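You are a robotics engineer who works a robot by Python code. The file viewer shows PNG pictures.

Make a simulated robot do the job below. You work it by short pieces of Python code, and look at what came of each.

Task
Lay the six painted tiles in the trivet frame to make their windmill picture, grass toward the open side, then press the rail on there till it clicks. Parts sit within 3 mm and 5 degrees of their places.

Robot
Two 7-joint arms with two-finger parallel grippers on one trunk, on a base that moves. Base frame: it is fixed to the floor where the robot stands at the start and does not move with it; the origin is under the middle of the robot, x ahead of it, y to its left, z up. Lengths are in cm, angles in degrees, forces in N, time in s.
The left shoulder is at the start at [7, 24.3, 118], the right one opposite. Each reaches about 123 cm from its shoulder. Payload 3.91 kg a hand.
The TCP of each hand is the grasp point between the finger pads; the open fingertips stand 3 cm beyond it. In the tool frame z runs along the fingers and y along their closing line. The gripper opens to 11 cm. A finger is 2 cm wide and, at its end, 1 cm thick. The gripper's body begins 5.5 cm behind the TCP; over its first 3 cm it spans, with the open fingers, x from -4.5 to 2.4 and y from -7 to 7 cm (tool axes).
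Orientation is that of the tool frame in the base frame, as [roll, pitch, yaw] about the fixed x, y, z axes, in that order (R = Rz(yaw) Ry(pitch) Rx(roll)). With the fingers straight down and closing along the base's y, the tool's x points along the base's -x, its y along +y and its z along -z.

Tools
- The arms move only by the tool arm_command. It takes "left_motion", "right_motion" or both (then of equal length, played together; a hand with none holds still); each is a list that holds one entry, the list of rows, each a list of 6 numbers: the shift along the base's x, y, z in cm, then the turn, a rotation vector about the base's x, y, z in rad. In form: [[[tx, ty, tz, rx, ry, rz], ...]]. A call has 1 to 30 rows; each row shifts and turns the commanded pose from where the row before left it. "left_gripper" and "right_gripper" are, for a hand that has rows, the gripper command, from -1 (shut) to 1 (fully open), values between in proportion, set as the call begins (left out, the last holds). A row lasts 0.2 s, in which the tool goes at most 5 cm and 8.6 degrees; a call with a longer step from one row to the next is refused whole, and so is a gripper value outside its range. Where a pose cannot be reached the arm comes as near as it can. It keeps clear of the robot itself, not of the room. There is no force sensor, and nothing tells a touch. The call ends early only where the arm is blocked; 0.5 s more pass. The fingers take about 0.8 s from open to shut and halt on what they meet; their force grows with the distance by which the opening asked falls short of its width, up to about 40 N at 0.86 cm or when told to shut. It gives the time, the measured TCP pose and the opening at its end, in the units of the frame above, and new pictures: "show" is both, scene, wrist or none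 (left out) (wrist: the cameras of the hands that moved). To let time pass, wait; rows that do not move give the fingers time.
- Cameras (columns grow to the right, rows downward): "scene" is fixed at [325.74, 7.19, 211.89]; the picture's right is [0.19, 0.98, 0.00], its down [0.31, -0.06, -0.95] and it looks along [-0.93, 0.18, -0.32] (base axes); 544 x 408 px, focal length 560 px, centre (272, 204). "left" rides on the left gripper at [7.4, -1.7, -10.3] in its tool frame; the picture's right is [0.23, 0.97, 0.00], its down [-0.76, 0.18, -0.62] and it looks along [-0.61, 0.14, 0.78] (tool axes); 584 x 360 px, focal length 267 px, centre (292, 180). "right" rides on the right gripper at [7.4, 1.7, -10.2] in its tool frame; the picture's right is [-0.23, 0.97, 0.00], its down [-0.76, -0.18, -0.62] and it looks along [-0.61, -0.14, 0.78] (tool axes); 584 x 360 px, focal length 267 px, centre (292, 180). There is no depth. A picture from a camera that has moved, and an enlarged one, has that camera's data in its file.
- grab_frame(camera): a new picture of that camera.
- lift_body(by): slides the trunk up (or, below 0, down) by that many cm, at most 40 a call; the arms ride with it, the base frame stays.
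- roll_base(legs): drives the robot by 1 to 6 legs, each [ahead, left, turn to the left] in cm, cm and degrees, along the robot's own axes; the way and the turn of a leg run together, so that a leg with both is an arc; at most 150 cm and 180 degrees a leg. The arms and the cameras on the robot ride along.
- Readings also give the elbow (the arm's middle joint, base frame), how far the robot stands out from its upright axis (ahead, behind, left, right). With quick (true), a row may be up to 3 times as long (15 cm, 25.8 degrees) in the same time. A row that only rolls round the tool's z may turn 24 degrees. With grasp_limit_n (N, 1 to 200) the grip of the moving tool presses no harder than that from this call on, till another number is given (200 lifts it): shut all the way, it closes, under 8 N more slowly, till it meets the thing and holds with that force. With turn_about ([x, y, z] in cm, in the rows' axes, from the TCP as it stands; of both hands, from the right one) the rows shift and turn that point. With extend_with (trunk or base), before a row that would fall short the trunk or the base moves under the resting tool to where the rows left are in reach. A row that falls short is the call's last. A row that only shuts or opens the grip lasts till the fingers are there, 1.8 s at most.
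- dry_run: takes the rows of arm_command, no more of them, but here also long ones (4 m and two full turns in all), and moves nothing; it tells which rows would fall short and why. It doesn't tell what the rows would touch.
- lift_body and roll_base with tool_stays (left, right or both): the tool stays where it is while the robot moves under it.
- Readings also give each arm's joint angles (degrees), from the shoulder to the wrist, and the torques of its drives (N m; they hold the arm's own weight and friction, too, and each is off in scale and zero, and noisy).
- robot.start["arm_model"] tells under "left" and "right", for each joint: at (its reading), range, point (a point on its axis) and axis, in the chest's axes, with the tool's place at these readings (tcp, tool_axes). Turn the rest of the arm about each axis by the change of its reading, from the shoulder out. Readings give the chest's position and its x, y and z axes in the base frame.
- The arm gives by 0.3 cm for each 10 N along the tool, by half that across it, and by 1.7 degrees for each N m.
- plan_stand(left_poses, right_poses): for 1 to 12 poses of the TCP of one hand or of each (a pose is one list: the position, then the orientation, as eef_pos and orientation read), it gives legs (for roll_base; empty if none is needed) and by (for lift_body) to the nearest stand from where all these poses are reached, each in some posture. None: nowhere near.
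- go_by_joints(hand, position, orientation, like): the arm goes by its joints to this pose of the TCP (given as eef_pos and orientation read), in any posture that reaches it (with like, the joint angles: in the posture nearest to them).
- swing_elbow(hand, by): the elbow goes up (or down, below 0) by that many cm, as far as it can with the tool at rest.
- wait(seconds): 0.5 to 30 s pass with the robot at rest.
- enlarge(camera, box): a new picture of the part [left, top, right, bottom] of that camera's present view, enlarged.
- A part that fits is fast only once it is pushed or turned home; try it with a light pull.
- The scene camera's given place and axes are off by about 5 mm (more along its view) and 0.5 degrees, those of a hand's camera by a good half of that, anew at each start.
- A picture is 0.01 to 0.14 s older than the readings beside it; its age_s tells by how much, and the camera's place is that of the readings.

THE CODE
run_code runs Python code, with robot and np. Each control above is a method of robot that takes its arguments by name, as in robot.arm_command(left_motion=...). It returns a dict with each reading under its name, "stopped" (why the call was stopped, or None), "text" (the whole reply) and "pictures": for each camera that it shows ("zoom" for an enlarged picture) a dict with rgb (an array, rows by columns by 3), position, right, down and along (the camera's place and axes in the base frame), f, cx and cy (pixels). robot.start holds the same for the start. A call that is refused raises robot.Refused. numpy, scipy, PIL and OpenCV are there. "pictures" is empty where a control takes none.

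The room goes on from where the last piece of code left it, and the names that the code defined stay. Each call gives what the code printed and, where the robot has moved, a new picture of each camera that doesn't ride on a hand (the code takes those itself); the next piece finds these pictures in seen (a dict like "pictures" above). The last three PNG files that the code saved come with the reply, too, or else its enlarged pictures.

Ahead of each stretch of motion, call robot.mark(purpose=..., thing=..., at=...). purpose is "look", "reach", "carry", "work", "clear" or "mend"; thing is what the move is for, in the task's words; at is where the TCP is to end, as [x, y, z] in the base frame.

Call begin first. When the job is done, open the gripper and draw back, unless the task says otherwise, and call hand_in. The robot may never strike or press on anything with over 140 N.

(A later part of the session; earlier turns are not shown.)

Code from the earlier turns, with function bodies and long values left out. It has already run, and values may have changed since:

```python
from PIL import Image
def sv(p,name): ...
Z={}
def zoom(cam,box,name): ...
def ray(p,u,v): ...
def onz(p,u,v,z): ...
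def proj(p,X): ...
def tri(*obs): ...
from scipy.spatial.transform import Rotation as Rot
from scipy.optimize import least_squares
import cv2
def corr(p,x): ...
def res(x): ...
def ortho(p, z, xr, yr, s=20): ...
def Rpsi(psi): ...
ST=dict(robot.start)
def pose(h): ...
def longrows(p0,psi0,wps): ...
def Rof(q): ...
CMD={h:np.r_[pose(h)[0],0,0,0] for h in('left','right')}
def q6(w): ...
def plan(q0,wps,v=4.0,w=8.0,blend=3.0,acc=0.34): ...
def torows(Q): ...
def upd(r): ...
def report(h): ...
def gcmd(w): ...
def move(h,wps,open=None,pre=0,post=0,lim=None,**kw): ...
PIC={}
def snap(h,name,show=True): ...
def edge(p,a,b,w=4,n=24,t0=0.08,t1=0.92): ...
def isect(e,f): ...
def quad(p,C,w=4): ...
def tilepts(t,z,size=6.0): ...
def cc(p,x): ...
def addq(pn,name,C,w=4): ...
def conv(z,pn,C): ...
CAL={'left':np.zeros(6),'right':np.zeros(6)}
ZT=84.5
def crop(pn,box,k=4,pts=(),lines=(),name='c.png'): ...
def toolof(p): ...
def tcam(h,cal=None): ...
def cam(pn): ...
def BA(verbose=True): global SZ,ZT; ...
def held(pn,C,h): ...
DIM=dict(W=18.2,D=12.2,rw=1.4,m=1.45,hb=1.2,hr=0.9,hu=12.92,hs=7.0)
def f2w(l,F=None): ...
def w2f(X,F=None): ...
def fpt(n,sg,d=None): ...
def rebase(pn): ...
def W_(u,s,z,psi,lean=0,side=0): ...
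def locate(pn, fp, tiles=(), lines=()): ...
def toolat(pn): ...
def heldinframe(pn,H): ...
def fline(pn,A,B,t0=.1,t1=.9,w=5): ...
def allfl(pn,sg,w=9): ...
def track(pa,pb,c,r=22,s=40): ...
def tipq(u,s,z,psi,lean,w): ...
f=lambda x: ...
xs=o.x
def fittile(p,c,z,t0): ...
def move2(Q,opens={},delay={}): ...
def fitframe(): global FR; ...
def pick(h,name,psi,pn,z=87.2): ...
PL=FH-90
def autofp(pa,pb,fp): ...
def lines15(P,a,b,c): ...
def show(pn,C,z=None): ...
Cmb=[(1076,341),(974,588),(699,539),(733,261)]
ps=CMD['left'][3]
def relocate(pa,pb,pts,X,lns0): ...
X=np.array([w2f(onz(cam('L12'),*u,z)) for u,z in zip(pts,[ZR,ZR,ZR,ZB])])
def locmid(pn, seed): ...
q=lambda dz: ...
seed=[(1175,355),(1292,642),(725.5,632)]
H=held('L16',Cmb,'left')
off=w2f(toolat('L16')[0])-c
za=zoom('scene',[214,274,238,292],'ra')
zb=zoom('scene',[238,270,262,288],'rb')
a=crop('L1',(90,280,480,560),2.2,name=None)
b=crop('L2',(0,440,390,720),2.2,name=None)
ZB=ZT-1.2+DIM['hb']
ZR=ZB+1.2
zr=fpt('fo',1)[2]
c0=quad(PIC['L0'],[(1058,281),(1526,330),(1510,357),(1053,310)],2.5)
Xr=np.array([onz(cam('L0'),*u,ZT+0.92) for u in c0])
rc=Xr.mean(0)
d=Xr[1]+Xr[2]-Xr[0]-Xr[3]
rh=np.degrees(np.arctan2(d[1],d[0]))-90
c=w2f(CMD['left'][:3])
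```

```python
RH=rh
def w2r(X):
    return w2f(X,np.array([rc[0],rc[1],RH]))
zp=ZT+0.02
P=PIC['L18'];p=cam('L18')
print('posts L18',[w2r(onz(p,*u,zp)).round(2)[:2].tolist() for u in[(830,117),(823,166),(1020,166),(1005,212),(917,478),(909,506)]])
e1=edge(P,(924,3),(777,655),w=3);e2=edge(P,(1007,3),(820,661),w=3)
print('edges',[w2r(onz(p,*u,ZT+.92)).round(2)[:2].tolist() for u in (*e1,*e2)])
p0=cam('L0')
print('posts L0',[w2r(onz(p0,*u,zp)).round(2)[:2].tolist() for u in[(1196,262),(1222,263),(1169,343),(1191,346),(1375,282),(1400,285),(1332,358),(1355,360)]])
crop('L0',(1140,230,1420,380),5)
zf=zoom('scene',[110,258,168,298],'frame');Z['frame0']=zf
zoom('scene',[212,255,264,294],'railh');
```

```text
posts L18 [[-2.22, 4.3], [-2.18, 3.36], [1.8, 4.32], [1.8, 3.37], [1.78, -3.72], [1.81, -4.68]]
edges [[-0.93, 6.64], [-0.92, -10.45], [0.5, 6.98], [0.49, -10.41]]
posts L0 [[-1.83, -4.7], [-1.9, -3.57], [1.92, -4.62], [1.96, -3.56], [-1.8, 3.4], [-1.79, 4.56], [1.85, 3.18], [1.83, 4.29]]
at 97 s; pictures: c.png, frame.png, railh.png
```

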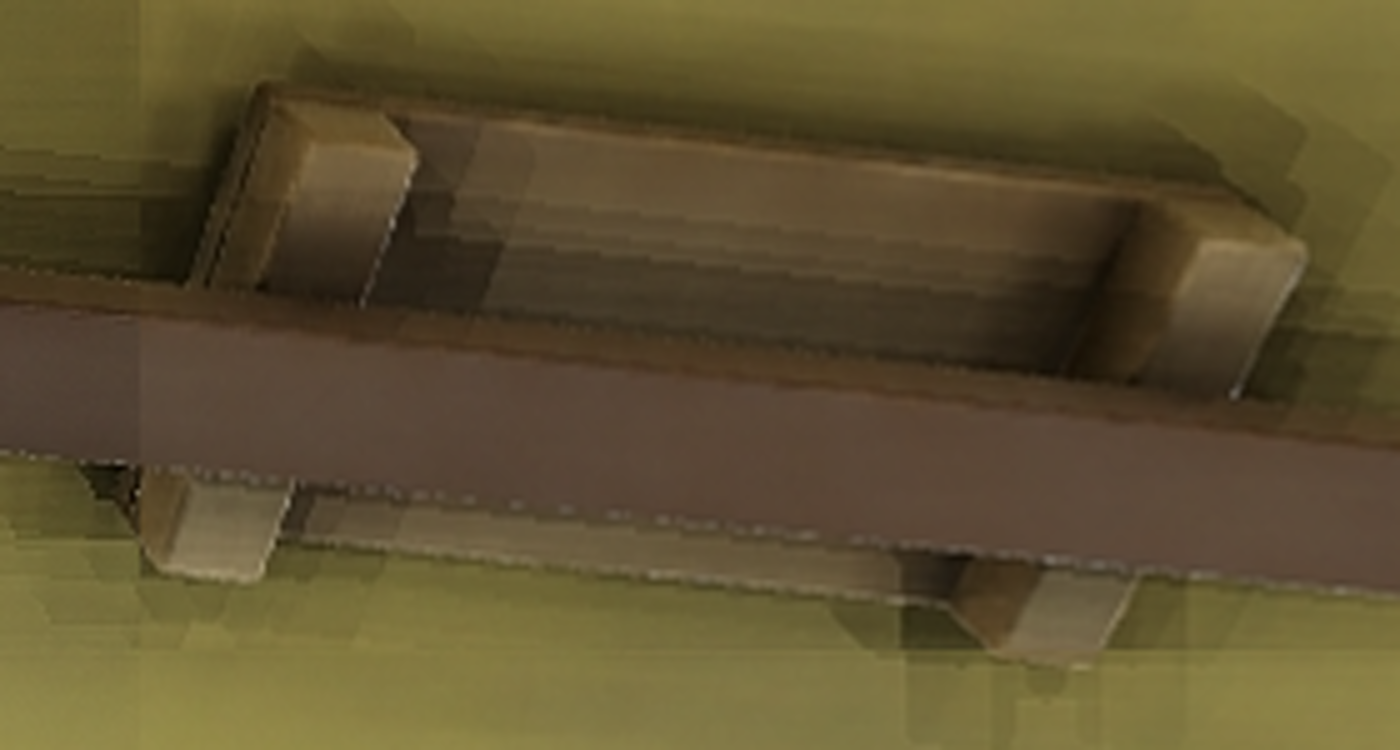

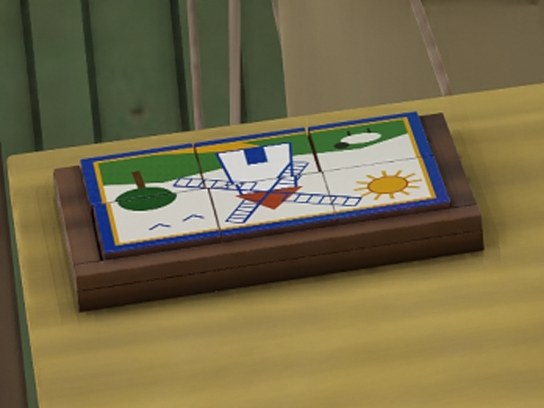

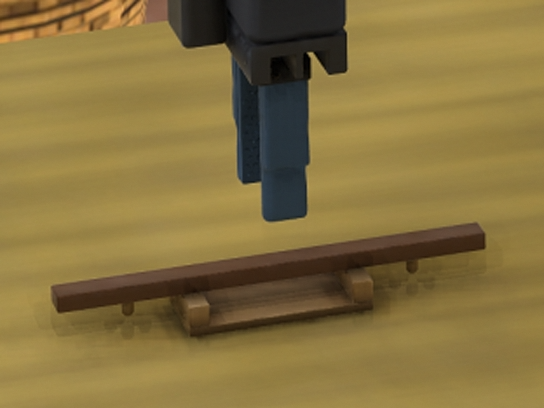

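```python
print('posts L0',[w2r(onz(p0,*u,zp)).round(2)[:2].tolist() for u in[(1201,258),(1224,260),(1173,345),(1192,347),(1380,277),(1402,279),(1342,361),(1360,364)]])
t,R=toolat('L18');off=t-CMD['left'][:3];print(off)
g=f2w([-0.21,-0.17,88.7],np.array([rc[0],rc[1],RH]))-off;print(g)
move('left',[(g[0],g[1],g[2],RH-90)],v=1.5)
snap('left','L19')
zg=zoom('scene',[226,268,250,286],'rg')
```

```text
posts L0 [[-2.01, -4.55], [-2.04, -3.53], [2.0, -4.4], [2.0, -3.5], [-2.03, 3.51], [-2.05, 4.51], [1.95, 3.71], [2.0, 4.62]]
[-0.2952117  -0.02014455 -0.01314771]
[75.52289021 37.82672842 88.71314771]
left t 98.9 pos [75.28 37.88 88.88] err [-0.24  0.05  0.17] [-0.   -0.   -0.03] open 3.36 q [76.1, 60.8, -82.4, 104.7, 82.1, -86.9, -38.9] stopped None
at 99 s; pictures: scene, L19.png, rg.png
```

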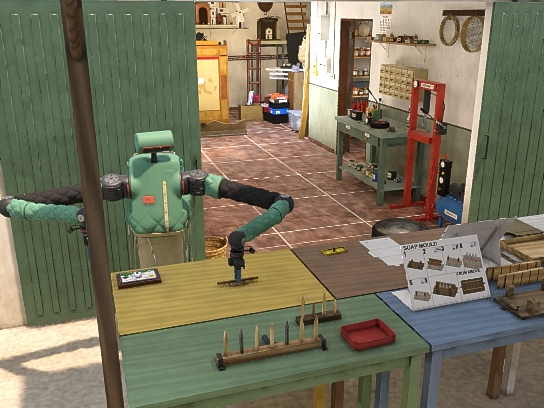

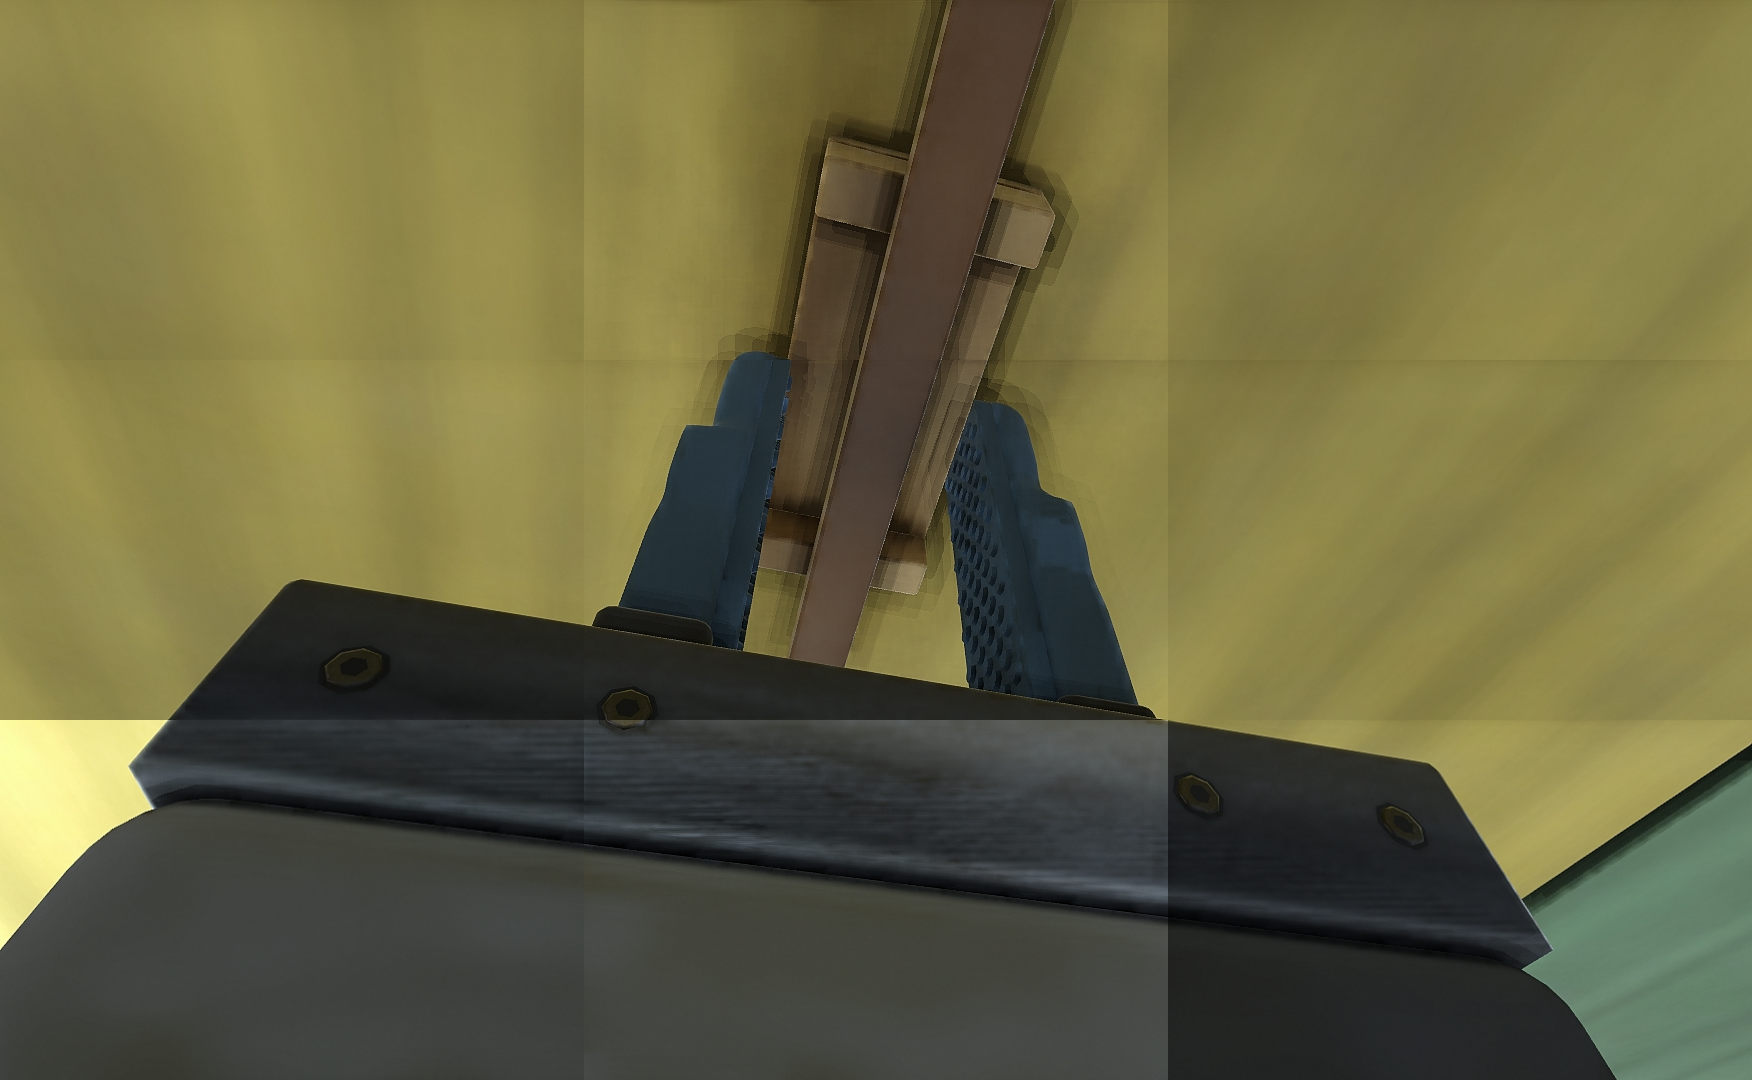

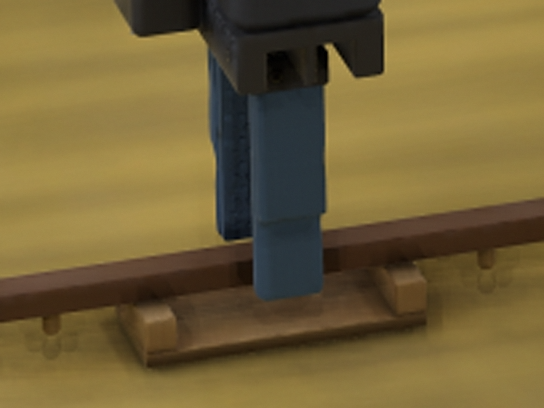

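```python
tc=tcam('left')
SP=np.array([[4.5,-2,0],[3.5,-2,0],[4.5,2,0],[3.5,2,0],[-3.5,2,0],[-4.5,2,0]],float)
for pn,C in(('L18',[(830,117),(823,166),(1020,166),(1005,212),(917,478),(909,506)]),('L19',[(824,157),(815,215),(1056,215),(1036,269),(927,567),(918,595)])):
    o=least_squares(lambda x:np.r_[(proj(tc,Rot.from_rotvec(np.radians(x[3:])).apply(SP)+x[:3])-C).ravel(),x[3:5]/0.2],[0,0,3.5,0,0,0]);print(pn,o.x.round(2),o.fun.round(1),'cam z',PIC[pn]['position'][2])
STD=o.x
P=PIC['L19'];e1=edge(P,(953,3),(794,655),w=2);e2=edge(P,(1053,3),(845,665),w=3)
def ontool(u,z):return onz(tc,*u,z)
print([ontool(u,o.x[2]-0.9).round(2).tolist() for u in(*e1,*e2)])
im=cv2.resize(np.asarray(zg['rgb']).astype(np.uint8)[200:320,190:350],None,fx=6,fy=6,interpolation=cv2.INTER_CUBIC);Image.fromarray(im).save('c.png')
zc=corr(zg,xs);t,R=toolat('L19');base=proj(zc,t+R.apply([0,0,3.08]))
for v in([1,0,0],[0,1,0],[0,0,1]):print(v,proj(zc,t+R.apply(np.array([0,0,3.08])+v))-base)
```

```text
L18 [-0.18  0.1   7.24  0.   -0.05 -0.  ] [ 1.2 -1.7 -1.4  1.3  0.3 -0.7 -0.6  1.8  1.2 -1.1 -0.4  0.3  0.  -0.3] cam z 102.68
L19 [-0.03  0.14  3.47 -0.02 -0.14 -0.07] [ 0.8 -2.  -1.5  1.9  0.5 -0.8 -0.3  2.1  1.5 -2.3 -0.9  0.9 -0.1 -0.7] cam z 99.08
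[[6.98, -0.55, 2.57], [-6.26, -0.49, 2.57], [7.3, 0.83, 2.57], [-6.32, 0.82, 2.57]]
[1, 0, 0] [30.88806009 -4.68176069]
[0, 1, 0] [ 8.47895281 13.67673507]
[0, 0, 1] [ 0.73079115 28.86737138]
at 99 s; pictures: c.png
```

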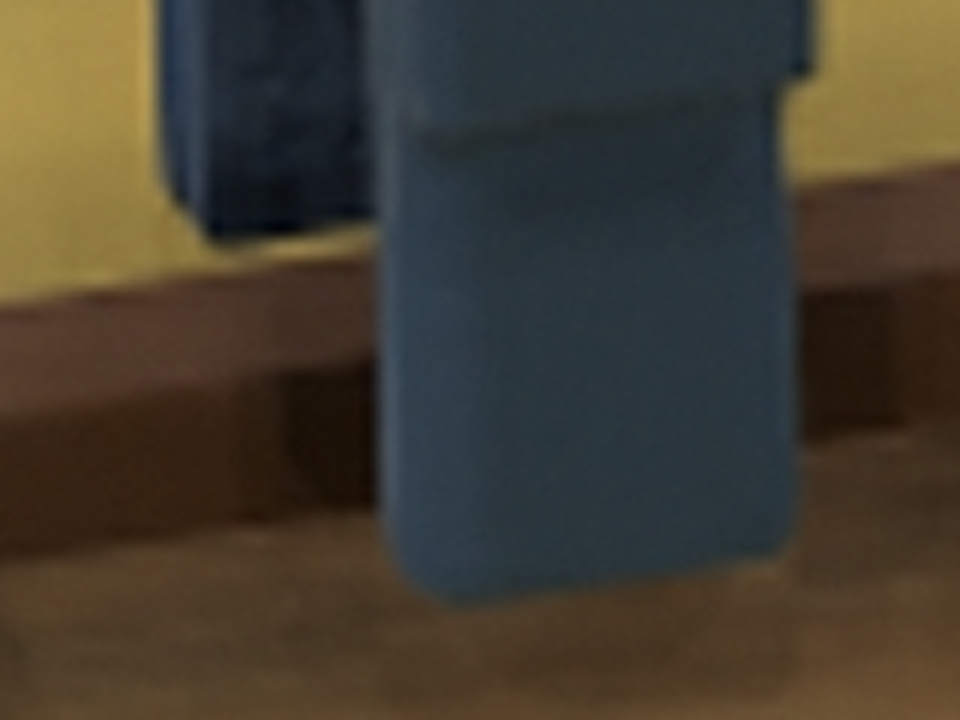

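```python
move('left',[],open=0,post=1,lim=25)
snap('left','L20',False)
if 1.1<ST['left_opening']<1.6:
    robot.mark(purpose='carry',thing='rail',at=f2w([-12.8,0,89.5]).tolist())
    c=CMD['left']
    move('left',[(c[0],c[1],94,c[3]),W_(-12.7,0.25,94,PL),W_(-12.7,0.25,90.6,PL)],blend=[3,2.2],v=3.5,acc=0.25)
snap('left','L21');snap('right','R25',False)
crop('R25',(560,440,900,680),3)
zf=zoom('scene',[110,258,168,298],'frame1')
```

```text
left t 100.5 pos [75.3  37.85 88.88] err [-0.22  0.02  0.17] [-0.03  0.2  -0.13] open 1.3 q [76.1, 60.7, -82.4, 104.6, 82.2, -87.2, -39.0] stopped None
left t 105.7 pos [ 53.62 -11.79  90.76] err [-0.19  0.07  0.16] [-0.18 -0.13  0.09] open 1.3 q [77.4, 18.8, -86.6, 120.1, 78.7, -95.1, 18.8] stopped None
at 106 s; pictures: scene, L21.png, c.png, frame1.png
```

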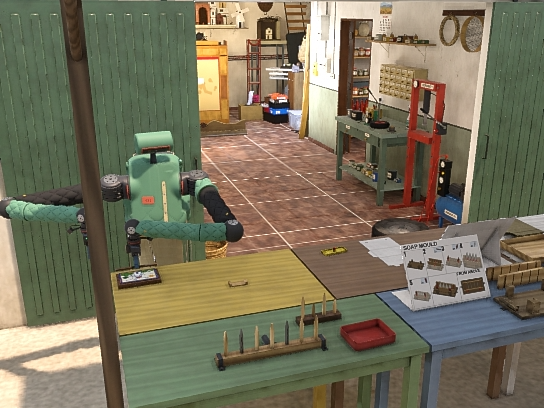

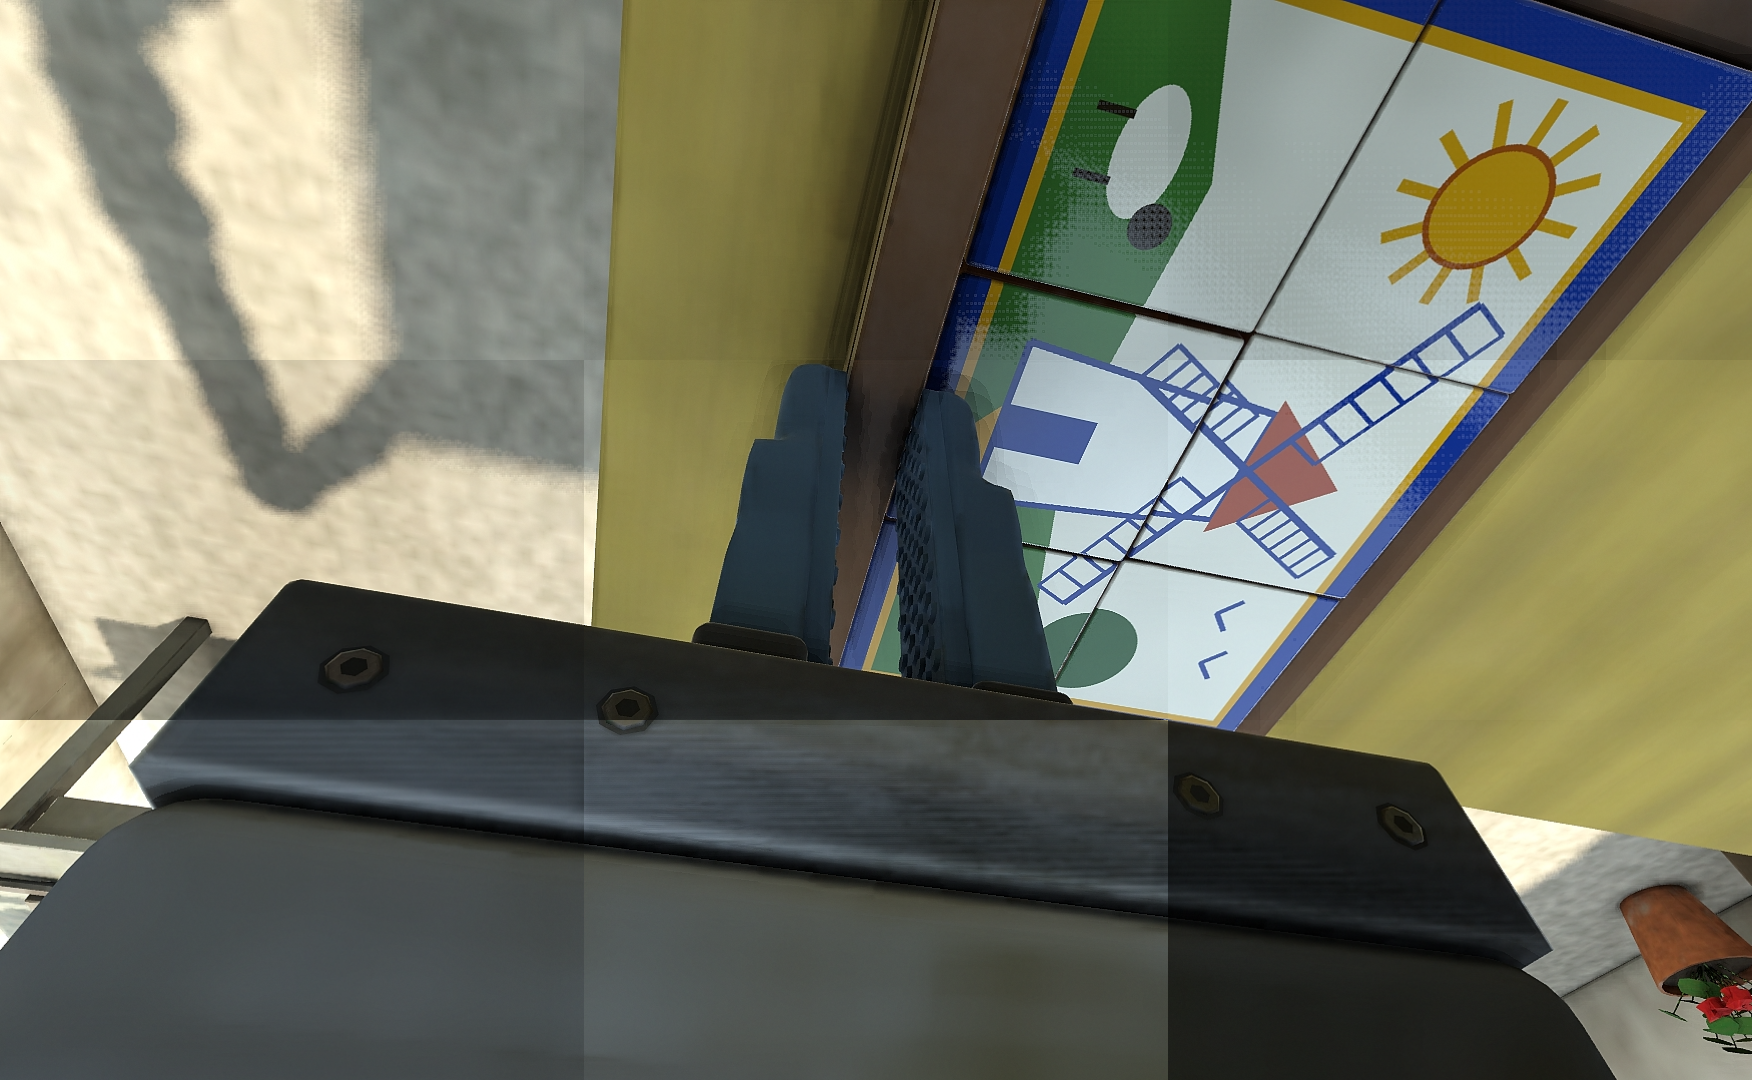

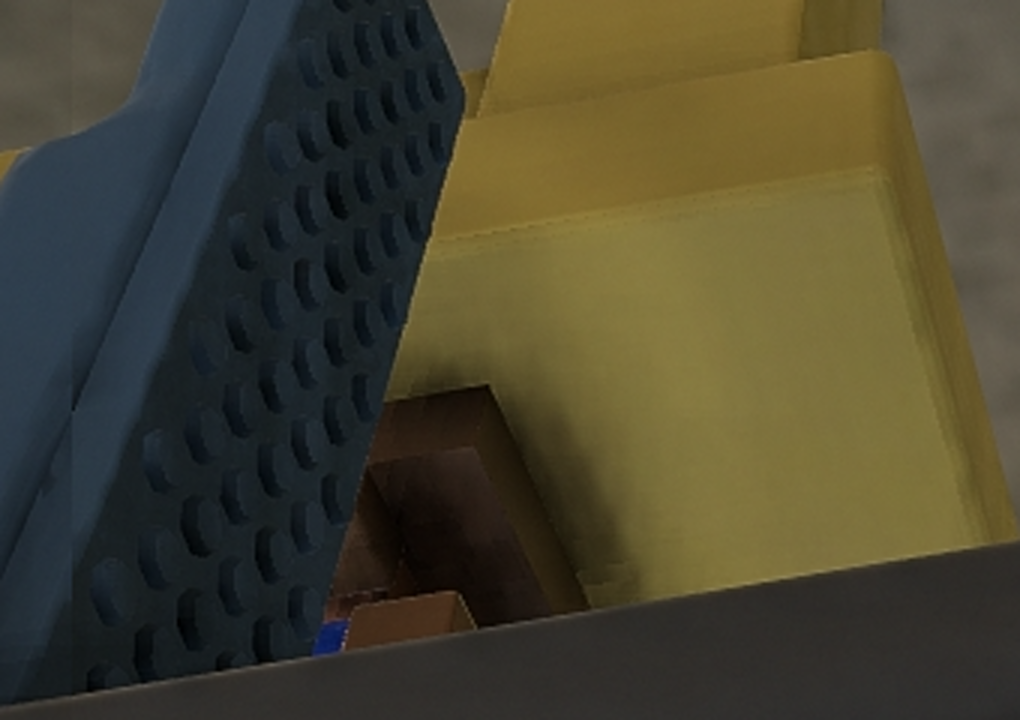

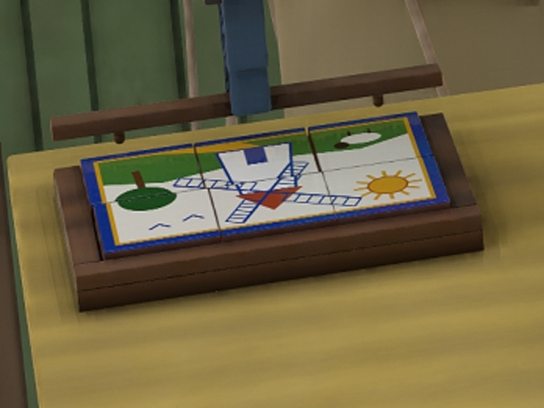

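```python
def locrail(pn,seed,zt=2.6):
    X3=np.array([X[2],X[1],[0.02,3.1,ZR]]);locate(pn,[],tiles=[(f2w(X3),np.array(seed))]);L=[]
    for A,B,sa,sb in[([DIM['rw'],0,zr],[DIM['rw'],1,zr],6,-6),([0.02,0,ZR],[0.02,1,ZR],7,-2.5),([-5.97,0,ZR],[-5.97,1,ZR],7,3.3),([-5.97,0,ZR],[-5.97,1,ZR],2.8,-2.5)]:
        a,b=proj(cam(pn),f2w(np.array([[A[0],sa,A[2]],[A[0],sb,A[2]]])));L.append((A,B,edge(PIC[pn],a,b,w=3.5)))
    for s_ in(3.1,-2.91):
        a,b=proj(cam(pn),f2w(np.array([[-0.2,s_,ZR],[-5.8,s_,ZR]])));L.append(([0,s_,ZR],[-6,s_,ZR],edge(PIC[pn],a,b,w=3.5)))
    locate(pn,[],tiles=[(f2w(X3),np.array(seed))],lines=L)
    P=PIC[pn];e1=edge(P,(940,3),(850,368),w=2.5);e2=edge(P,(1045,3),(925,388),w=3)
    E=np.array([onz(tc,*u,zt) for u in(*e1,*e2)]);print('rail edges in tool',E.round(2).tolist())
    t,R=toolat(pn);yaw=(E[2,1]-E[3,1])/(E[2,0]-E[3,0]);y0=E[3,1]-yaw*E[3,0]-0.69
    pg=w2f(t+R.apply([[x_-0.05,y0+yaw*x_,zt+1.9] for x_ in(7.02,-7.02)]));print('tcp',w2f(t).round(2),'cmd',w2f(CMD['left'][:3]).round(2),'peg tips',pg.round(2).tolist(),'ZB',round(ZB,2));return pg
print('hole as seen from the tiles',X[3].round(2),DIM['hu'],DIM['hs'])
seed=[(1254,334),(1343,599),(1509,395)]
pg=locrail('L21',seed)
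print('tile near edges',show('L21',[(967,263),(962,276)]))
za=zoom('scene',[108,262,142,288],'pa');zb=zoom('scene',[134,258,168,284],'pb')
```

```text
hole as seen from the tiles [-12.8   -6.91  85.19] 12.794898186996933 7.015465352179413
view [-0.02 -0.    0.03] [-0.12  0.05  0.04] res [-0.5 -0.6  0.7 -0.5 -0.1  1.4]
view [-0.02 -0.   -0.03] [-0.13  0.1   0.04] res [-2.  -0.   1.9  2.3  0.4  0.6 -1.1 -0.1  1.2  1.   0.7  0.4  0.5 -2.8  1.3 -1.9  0.9 -0.3]
rail edges in tool [[6.94, -0.69, 2.6], [1.3, -0.77, 2.6], [7.28, 0.66, 2.6], [1.24, 0.68, 2.6]]
tcp [-13.     0.09  90.87] cmd [-12.7    0.25  90.6 ] peg tips [[-13.03, 7.05, 86.36], [-12.98, -6.99, 86.37]] ZB 85.18
tile near edges [[-11.89, 3.09], [-11.91, 2.83]]
at 106 s; pictures: pa.png, pb.png
```

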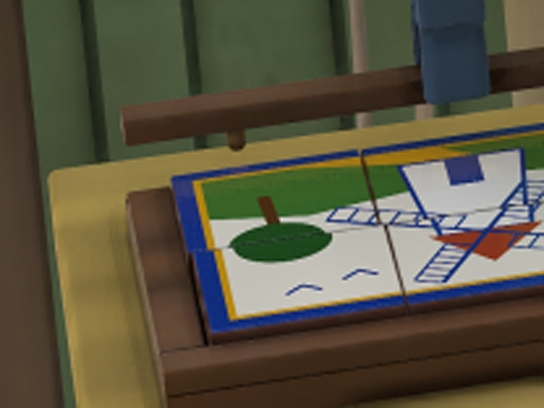

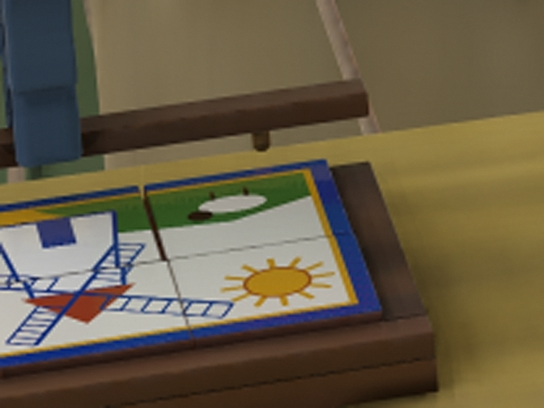

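```python
ref=[(za,fpt('rno',-1),(126,193.5)),(zb,fpt('rno',1),(369,163)),(za,fpt('rfo',-1),(160,351)),(zb,fpt('rfo',1),(426,316)),(za,[-11.98,-9.13,ZR],(172,177)),(zb,[-11.92,9.05,ZR],(325,160)),(zb,[0.02,9.1,ZR],(380,310)),(za,[-11.98,-3.12,ZR],(360,150))]
f=lambda x:np.concatenate([(proj(corr(p,x),f2w(A))-c)/1.0 for p,A,c in ref]+[(x[:3]-xs[:3])/0.002,(x[3:]-xs[3:])/0.3])
o=least_squares(f,xs);xs2=o.x;print(o.fun.round(1))
def onu(p,c,u):
    o_,d=ray(corr(p,xs2),*c);a=w2f(o_);b=w2f(o_+d)-a;return (a+b*(u-a[0])/b[0]).round(2)
print('peg ball centres',onu(za,(236.5,141.5),-13.0),onu(zb,(261,142),-13.0))
print('rail ends, far bottom corner',onu(za,(126,146),-12.3),onu(zb,(369,115),-12.3),'near top',onu(za,(121,107),-13.7),onu(zb,(361,80),-13.7))
print('frame ends',onu(za,(126,193.5),-12.05),onu(zb,(369,163),-12.05))
```

```text
[ 2.  -1.6 -0.4 -1.2  0.9 -0.2 -0.7 -2.6 -1.6  1.3 -0.1  1.4  1.1  1.6 -1.2  1.3  1.1  0.2  0.7 -0.8  0.3  0.1]
peg ball centres [-13.    -6.9   86.88] [-13.     7.13  86.91]
rail ends, far bottom corner [-12.3  -10.41  87.6 ] [-12.3   10.64  87.66] near top [-13.7  -10.39  88.37] [-13.7   10.63  88.33]
frame ends [-12.05 -10.57  86.04] [-12.05  10.5   86.03]
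at 106 s; pictures: none, as the robot has not moved
```

```python
c=w2f(CMD['left'][:3]);ps=CMD['left'][3]-0.15
move('left',[W_(c[0]+0.13,c[1]-0.07,c[2]-0.9,ps)],v=0.5,acc=0.5)
snap('left','L22',False)
seed=[track('L21','L22',u,r=16,s=45) for u in seed];print(seed)
pg=locrail('L22',seed)
za=zoom('scene',[108,262,142,288],'pa');zb=zoom('scene',[134,258,168,284],'pb')
Image.fromarray(np.hstack([za['rgb'],zb['rgb']]).astype(np.uint8)).save('s.png')
snap('right','R26',False);crop('R26',(640,540,800,670),5,name='c1.png')
crop('L22',(760,0,1160,680),1.6);
```

```text
left t 106.6 pos [ 53.76 -11.69  90.15] err [-0.19  0.22  0.45] [-0.1  -0.01  0.24] open 1.3 q [76.9, 18.9, -87.1, 119.8, 78.0, -94.8, 18.5] stopped None
[array([1261.11889686,  351.35521862]), array([1351.12461068,  620.93754793]), array([1525.52096996,  413.63136256])]
view [-0.02 -0.01  0.07] [-0.03  0.1   0.06] res [-0.3 -0.6  0.6 -0.6 -0.2  1.7]
view [-0.   -0.06  0.02] [-0.03  0.15  0.06] res [-1.7  0.2  2.   2.8  0.1  0.7 -1.  -0.1  1.2  0.9  0.8  0.6  0.6 -2.9  1.4 -2.1  0.9 -0.2]
rail edges in tool [[6.94, -0.69, 2.6], [1.3, -0.77, 2.6], [7.28, 0.66, 2.6], [1.24, 0.67, 2.6]]
tcp [-12.85   0.11  90.06] cmd [-12.57   0.18  89.7 ] peg tips [[-12.88, 7.08, 85.56], [-12.84, -6.96, 85.57]] ZB 85.18
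at 107 s; pictures: scene, s.png, c1.png, c.png
```

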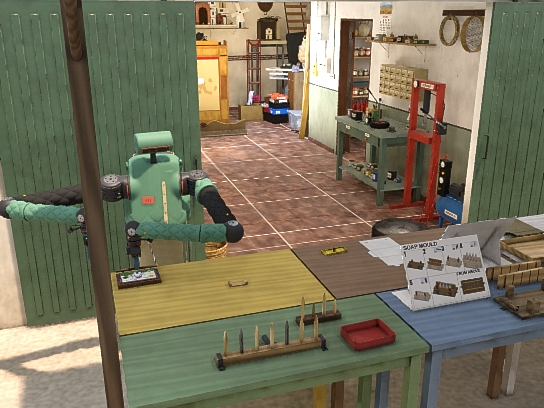

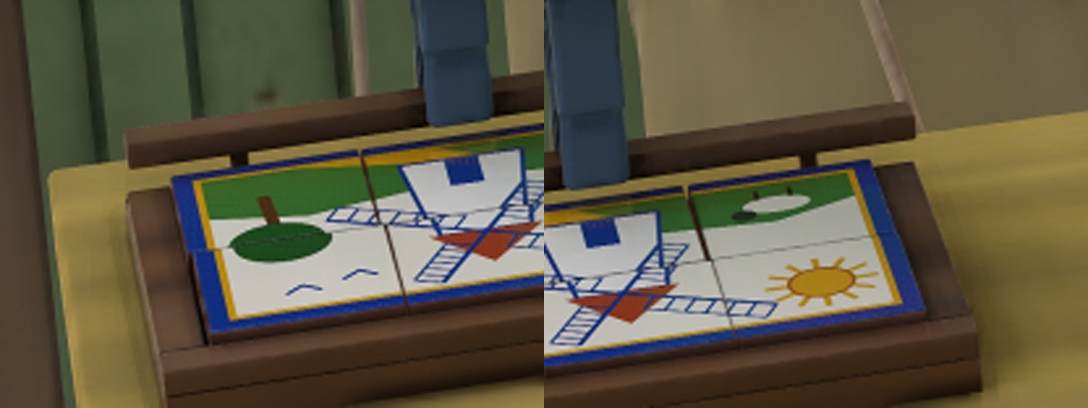

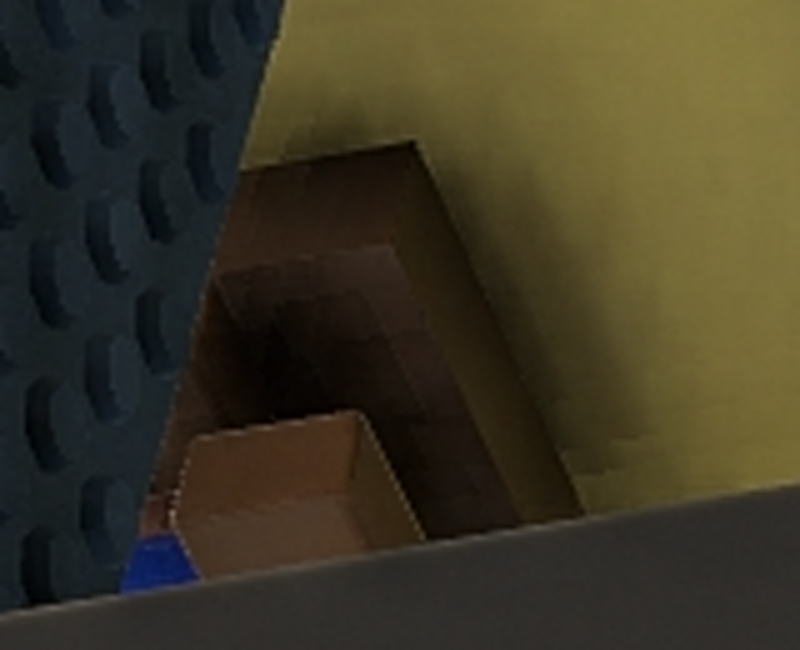

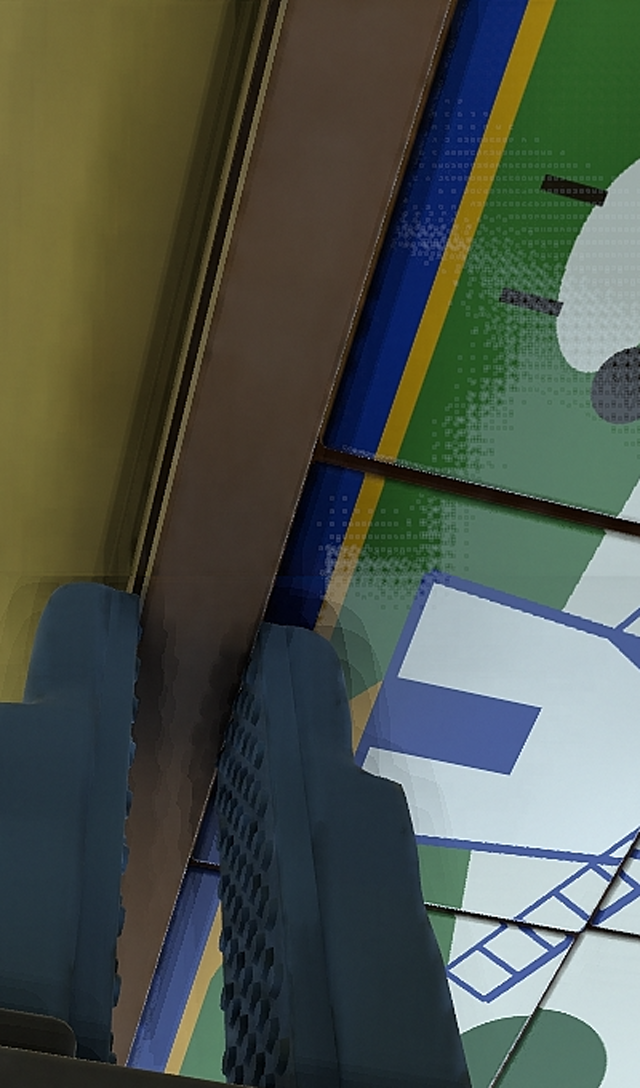

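```python
c=w2f(CMD['left'][:3])
q=lambda ds,dz:W_(c[0]+0.04,c[1]-ds,c[2]-dz,ps)
move2({'left':np.array([CMD['left'],q(0.1,0.03),q(0.17,0.12),q(0.17,0.3),q(0.17,0.48),q(0.17,0.62)])})
def look(n,prev):
    global seed,za,zb
    snap('left',n,False)
    seed=[track(prev,n,u,r=16,s=45) for u in seed]
    pg=locrail(n,seed)
    za=zoom('scene',[108,262,142,288],'pa');zb=zoom('scene',[134,258,168,284],'pb')
    Image.fromarray(np.hstack([za['rgb'],zb['rgb']]).astype(np.uint8)).save('s.png')
    snap('right','R'+n,False);crop('R'+n,(640,540,800,670),5,name='c1.png')
    crop(n,(700,0,1160,680),1.6)
look('L23','L22')
```

```text
left t 107.8 pos [ 53.73 -12.07  89.44] err [-0.29  0.    0.36] [-0.18 -0.13  0.14] open 1.3 q [76.6, 18.7, -87.5, 119.6, 77.4, -94.5, 18.5] stopped None
view [-0.02  0.04  0.02] [-0.2   0.09  0.03] res [-0.9 -0.5  0.9 -0.6  0.1  1.4]
view [-0.01  0.01 -0.08] [-0.22  0.15  0.01] res [-2.2  0.2  1.9  3.   0.5  0.8 -1.1 -0.1  1.   1.3  0.7  0.8  0.6 -2.8  1.7 -2.3  1.2 -0.3]
rail edges in tool [[6.94, -0.7, 2.6], [1.3, -0.69, 2.6], [7.28, 0.66, 2.6], [1.24, 0.67, 2.6]]
tcp [-12.93  -0.08  89.46] cmd [-12.53   0.01  89.08] peg tips [[-12.95, 6.88, 84.94], [-12.93, -7.16, 84.97]] ZB 85.18
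at 108 s; pictures: scene, s.png, c1.png, c.png
```

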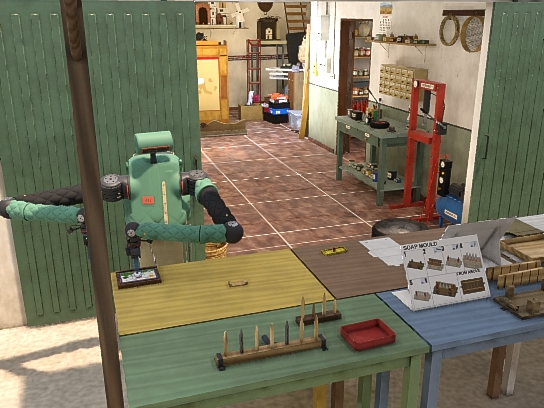

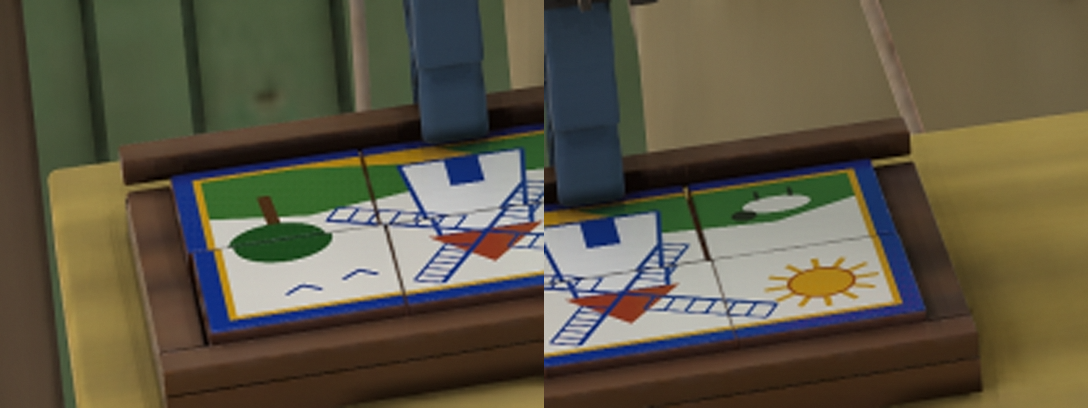

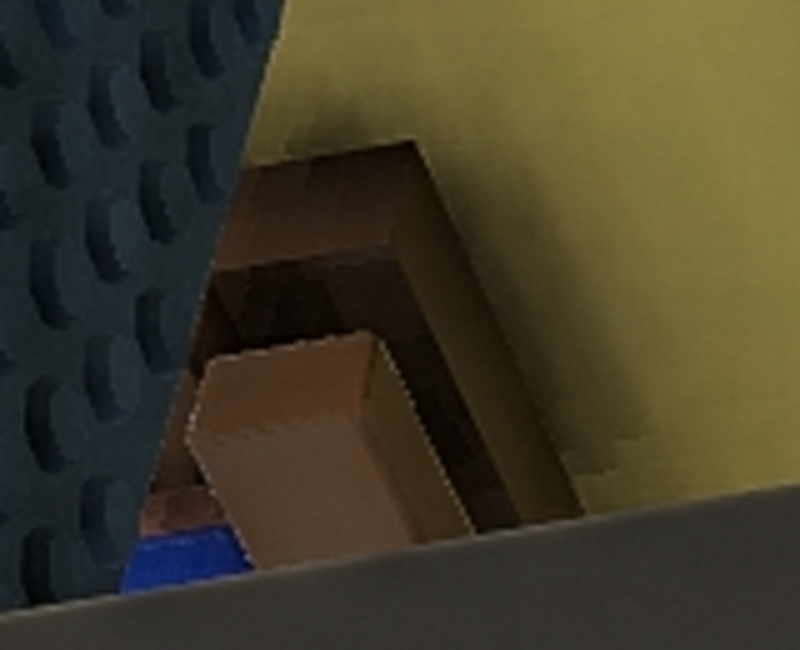

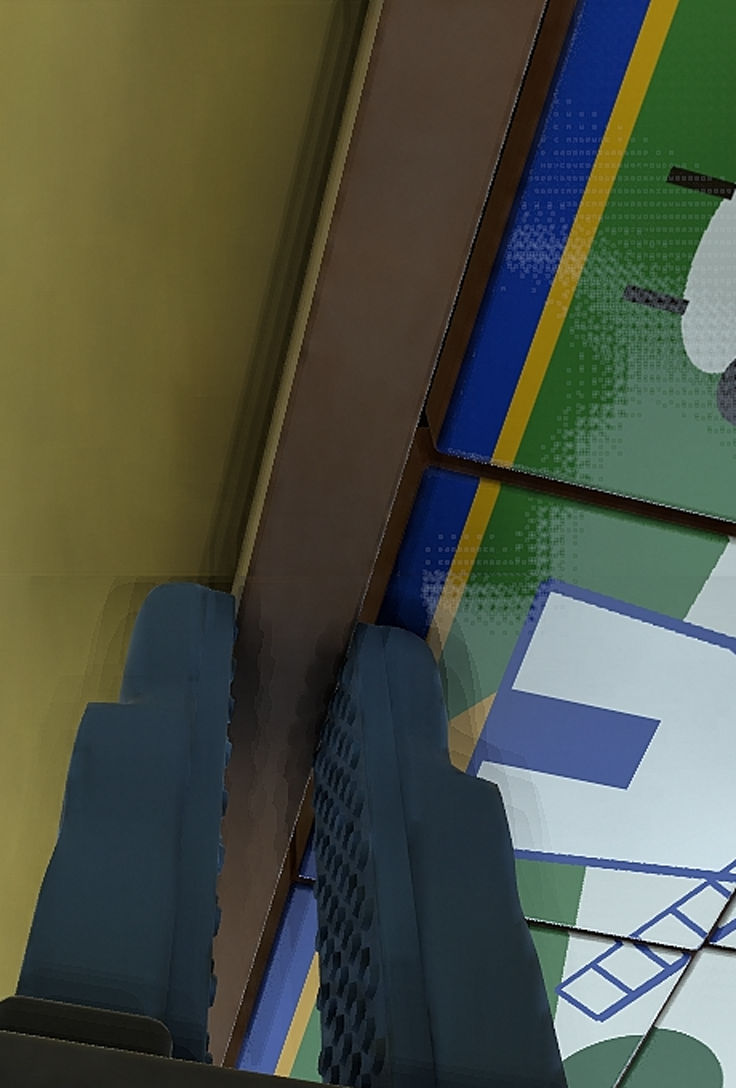

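```python
def railend(pn,bn,tn,tf,s=None):
    P=PIC[pn];cal=CAL['right']
    ref=[(fpt('bn',-1),(719,589.2)),(fpt('bnb',-1),(723,568.2))]
    o=least_squares(lambda x:np.concatenate([(proj(cc(P,cal+x),f2w(A))-c)/0.5 for A,c in ref]+[x/[.002,.002,.002,.3,.3,.1]]),np.zeros(6));p=cc(P,cal+o.x)
    e=-DIM['W']/2-DIM['rw'];m=-DIM['D']-DIM['m']
    for s_ in (-0.1,0,0.1):
        o=least_squares(lambda x:np.concatenate([proj(p,f2w([m+x[0]+du,e+s_,ZB+x[1]+dz]))-c for du,dz,c in((0,0,bn),(0,.9,tn),(1.38,.9,tf))]),[0,1]);print('s',s_,'du,gap',o.x.round(2),o.fun.round(1))
c5=lambda u,v:np.array([640+u/5,540+v/5])
railend('RL23',c5(372,332),c5(361,414),c5(185,440))
railend('R26',c5(357,410),c5(348,493),c5(172,516))
print('rail ends',onu(za,(124,184),-12.25),onu(zb,(365,155),-12.25))
```

```text
s -0.1 du,gap [-0.11  1.02] [ 1.7 -1.  -0.2  0.1 -1.5  0.8]
s 0 du,gap [-0.05  0.91] [ 1.6 -0.9 -0.3  0.1 -1.4  0.7]
s 0.1 du,gap [0.  0.8] [ 1.5 -0.8 -0.3  0.  -1.2  0.7]
s -0.1 du,gap [-0.16  1.8 ] [ 2.3 -1.6 -0.1  0.  -2.2  1.4]
s 0 du,gap [-0.1  1.7] [ 2.2 -1.5 -0.2  0.  -2.1  1.3]
s 0.1 du,gap [-0.04  1.59] [ 2.2 -1.4 -0.2 -0.  -1.9  1.3]
rail ends [-12.25 -10.59  86.29] [-12.25  10.41  86.25]
at 108 s; pictures: none, as the robot has not moved
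```

```python
print('fingertip',onu(za,(455,140),-11.5))
c=w2f(CMD['left'][:3])
q=lambda du,dz:W_(c[0]+du,c[1]+0.03,c[2]-dz,ps)
move2({'left':np.array([CMD['left'],q(0.12,0.03),q(0.16,0.16),q(0.16,0.3)])})
look('L24','L23')
```

```text
fingertip [-11.5   -0.07  86.52]
left t 108.8 pos [ 53.88 -11.88  89.43] err [-0.29  0.14  0.65] [ 0.07  0.21 -0.06] open 1.29 q [76.5, 18.8, -87.4, 119.2, 77.8, -94.5, 18.0] stopped None
view [-0.03  0.05  0.05] [-0.08  0.1   0.02] res [-0.7 -0.7  0.9 -0.5 -0.1  1.8]
view [0.01 0.01 0.06] [-0.11  0.15 -0.  ] res [-2.2 -0.2  2.   2.6 -0.1 -0.1  0.3  0.4  1.1  1.3  0.5  0.6  0.7 -2.6  2.1 -2.2  0.9 -0.2]
rail edges in tool [[6.94, -0.69, 2.6], [1.3, -0.77, 2.6], [7.28, 0.66, 2.6], [1.24, 0.67, 2.6]]
tcp [-12.87  -0.05  89.48] cmd [-12.37   0.04  88.78] peg tips [[-12.9, 6.92, 84.98], [-12.91, -7.12, 84.97]] ZB 85.18
at 109 s; pictures: scene, s.png, c1.png, c.png
```

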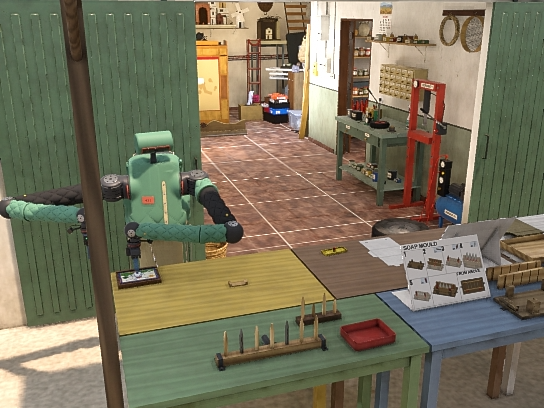

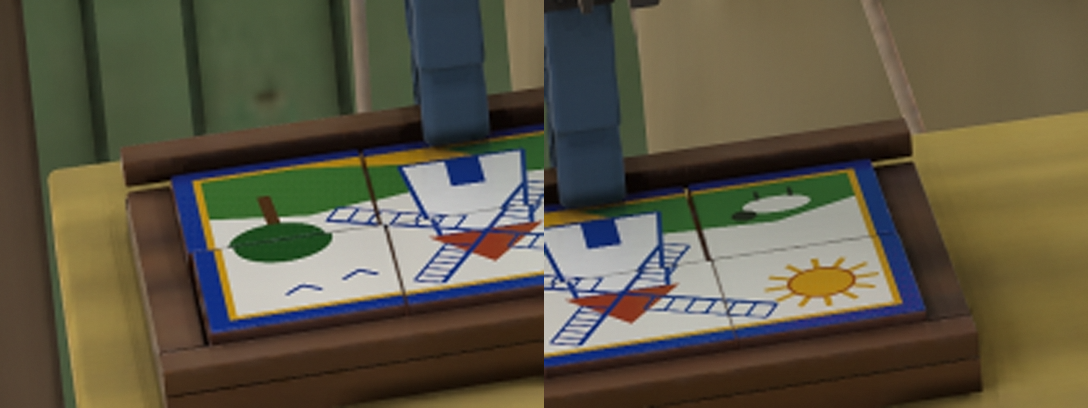

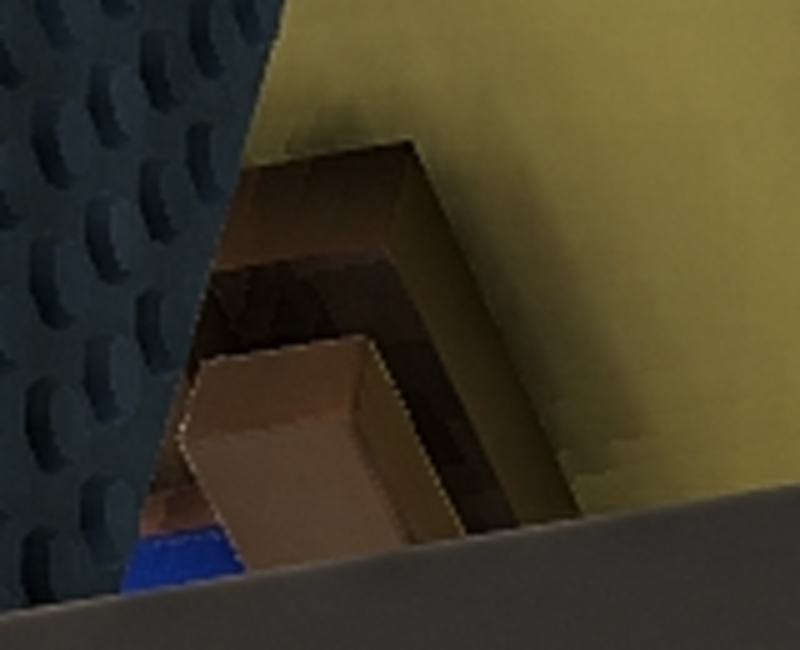

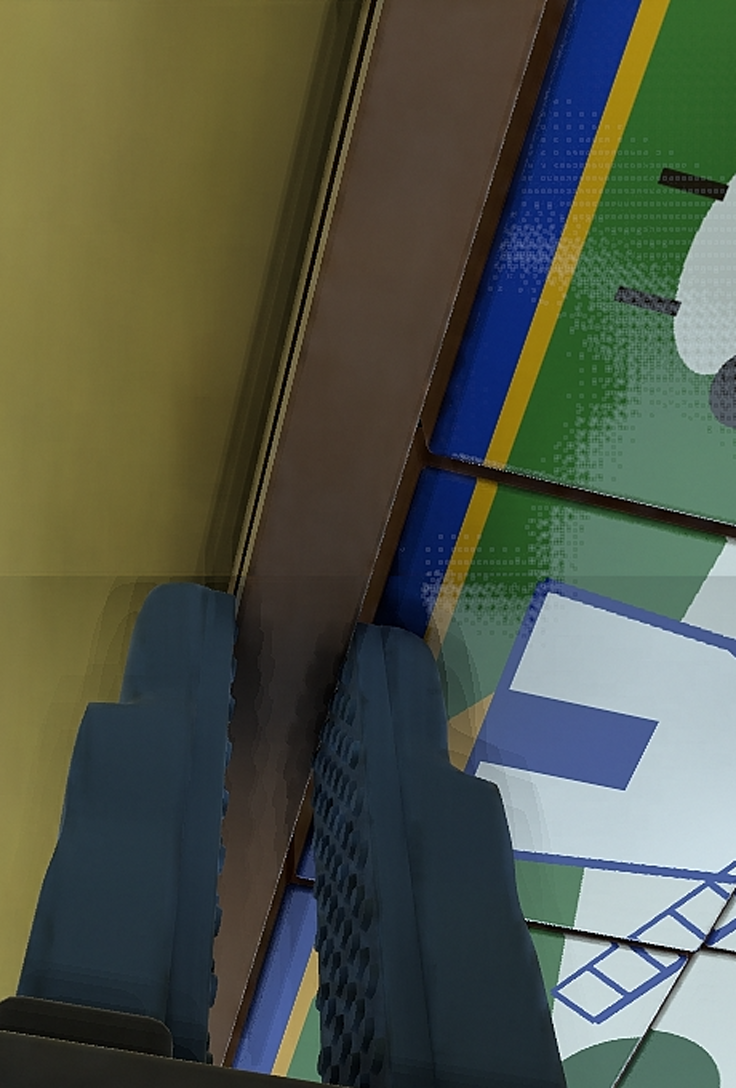

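```python
c=w2f(CMD['left'][:3])
move('left',[W_(c[0]-0.04,c[1],c[2]+0.27,ps)],v=1)
move('left',[],open=1.9,post=1)
look('L25','L24')
```

```text
left t 109.5 pos [ 54.03 -11.89  89.48] err [-0.1   0.14  0.43] [ 0.07  0.21 -0.06] open 1.29 q [76.5, 18.9, -87.3, 119.2, 77.8, -94.5, 17.9] stopped None
left t 110.2 pos [ 54.04 -11.88  89.48] err [-0.09  0.15  0.43] [ 0.08  0.11 -0.06] open 1.81 q [76.5, 18.9, -87.4, 119.3, 77.6, -94.5, 17.9] stopped None
view [-0.05  0.03  0.09] [-0.07  0.25  0.01] res [-0.5 -0.9  0.9 -0.2 -0.2  1.8]
view [-0.04  0.01 -0.02] [-0.08  0.31  0.  ] res [-2.4  0.3  1.8  2.9  0.6  1.  -1.6 -0.6  1.   0.7  1.   0.8  0.7 -3.3  1.4 -1.9  0.8 -0. ]
rail edges in tool [[6.94, -0.7, 2.6], [1.3, -0.74, 2.6], [7.28, 0.67, 2.6], [1.24, 0.64, 2.6]]
tcp [-12.65  -0.04  89.45] cmd [-12.41   0.04  89.05] peg tips [[-12.67, 6.93, 84.94], [-12.76, -7.11, 84.95]] ZB 85.18
at 110 s; pictures: scene, s.png, c1.png, c.png
```

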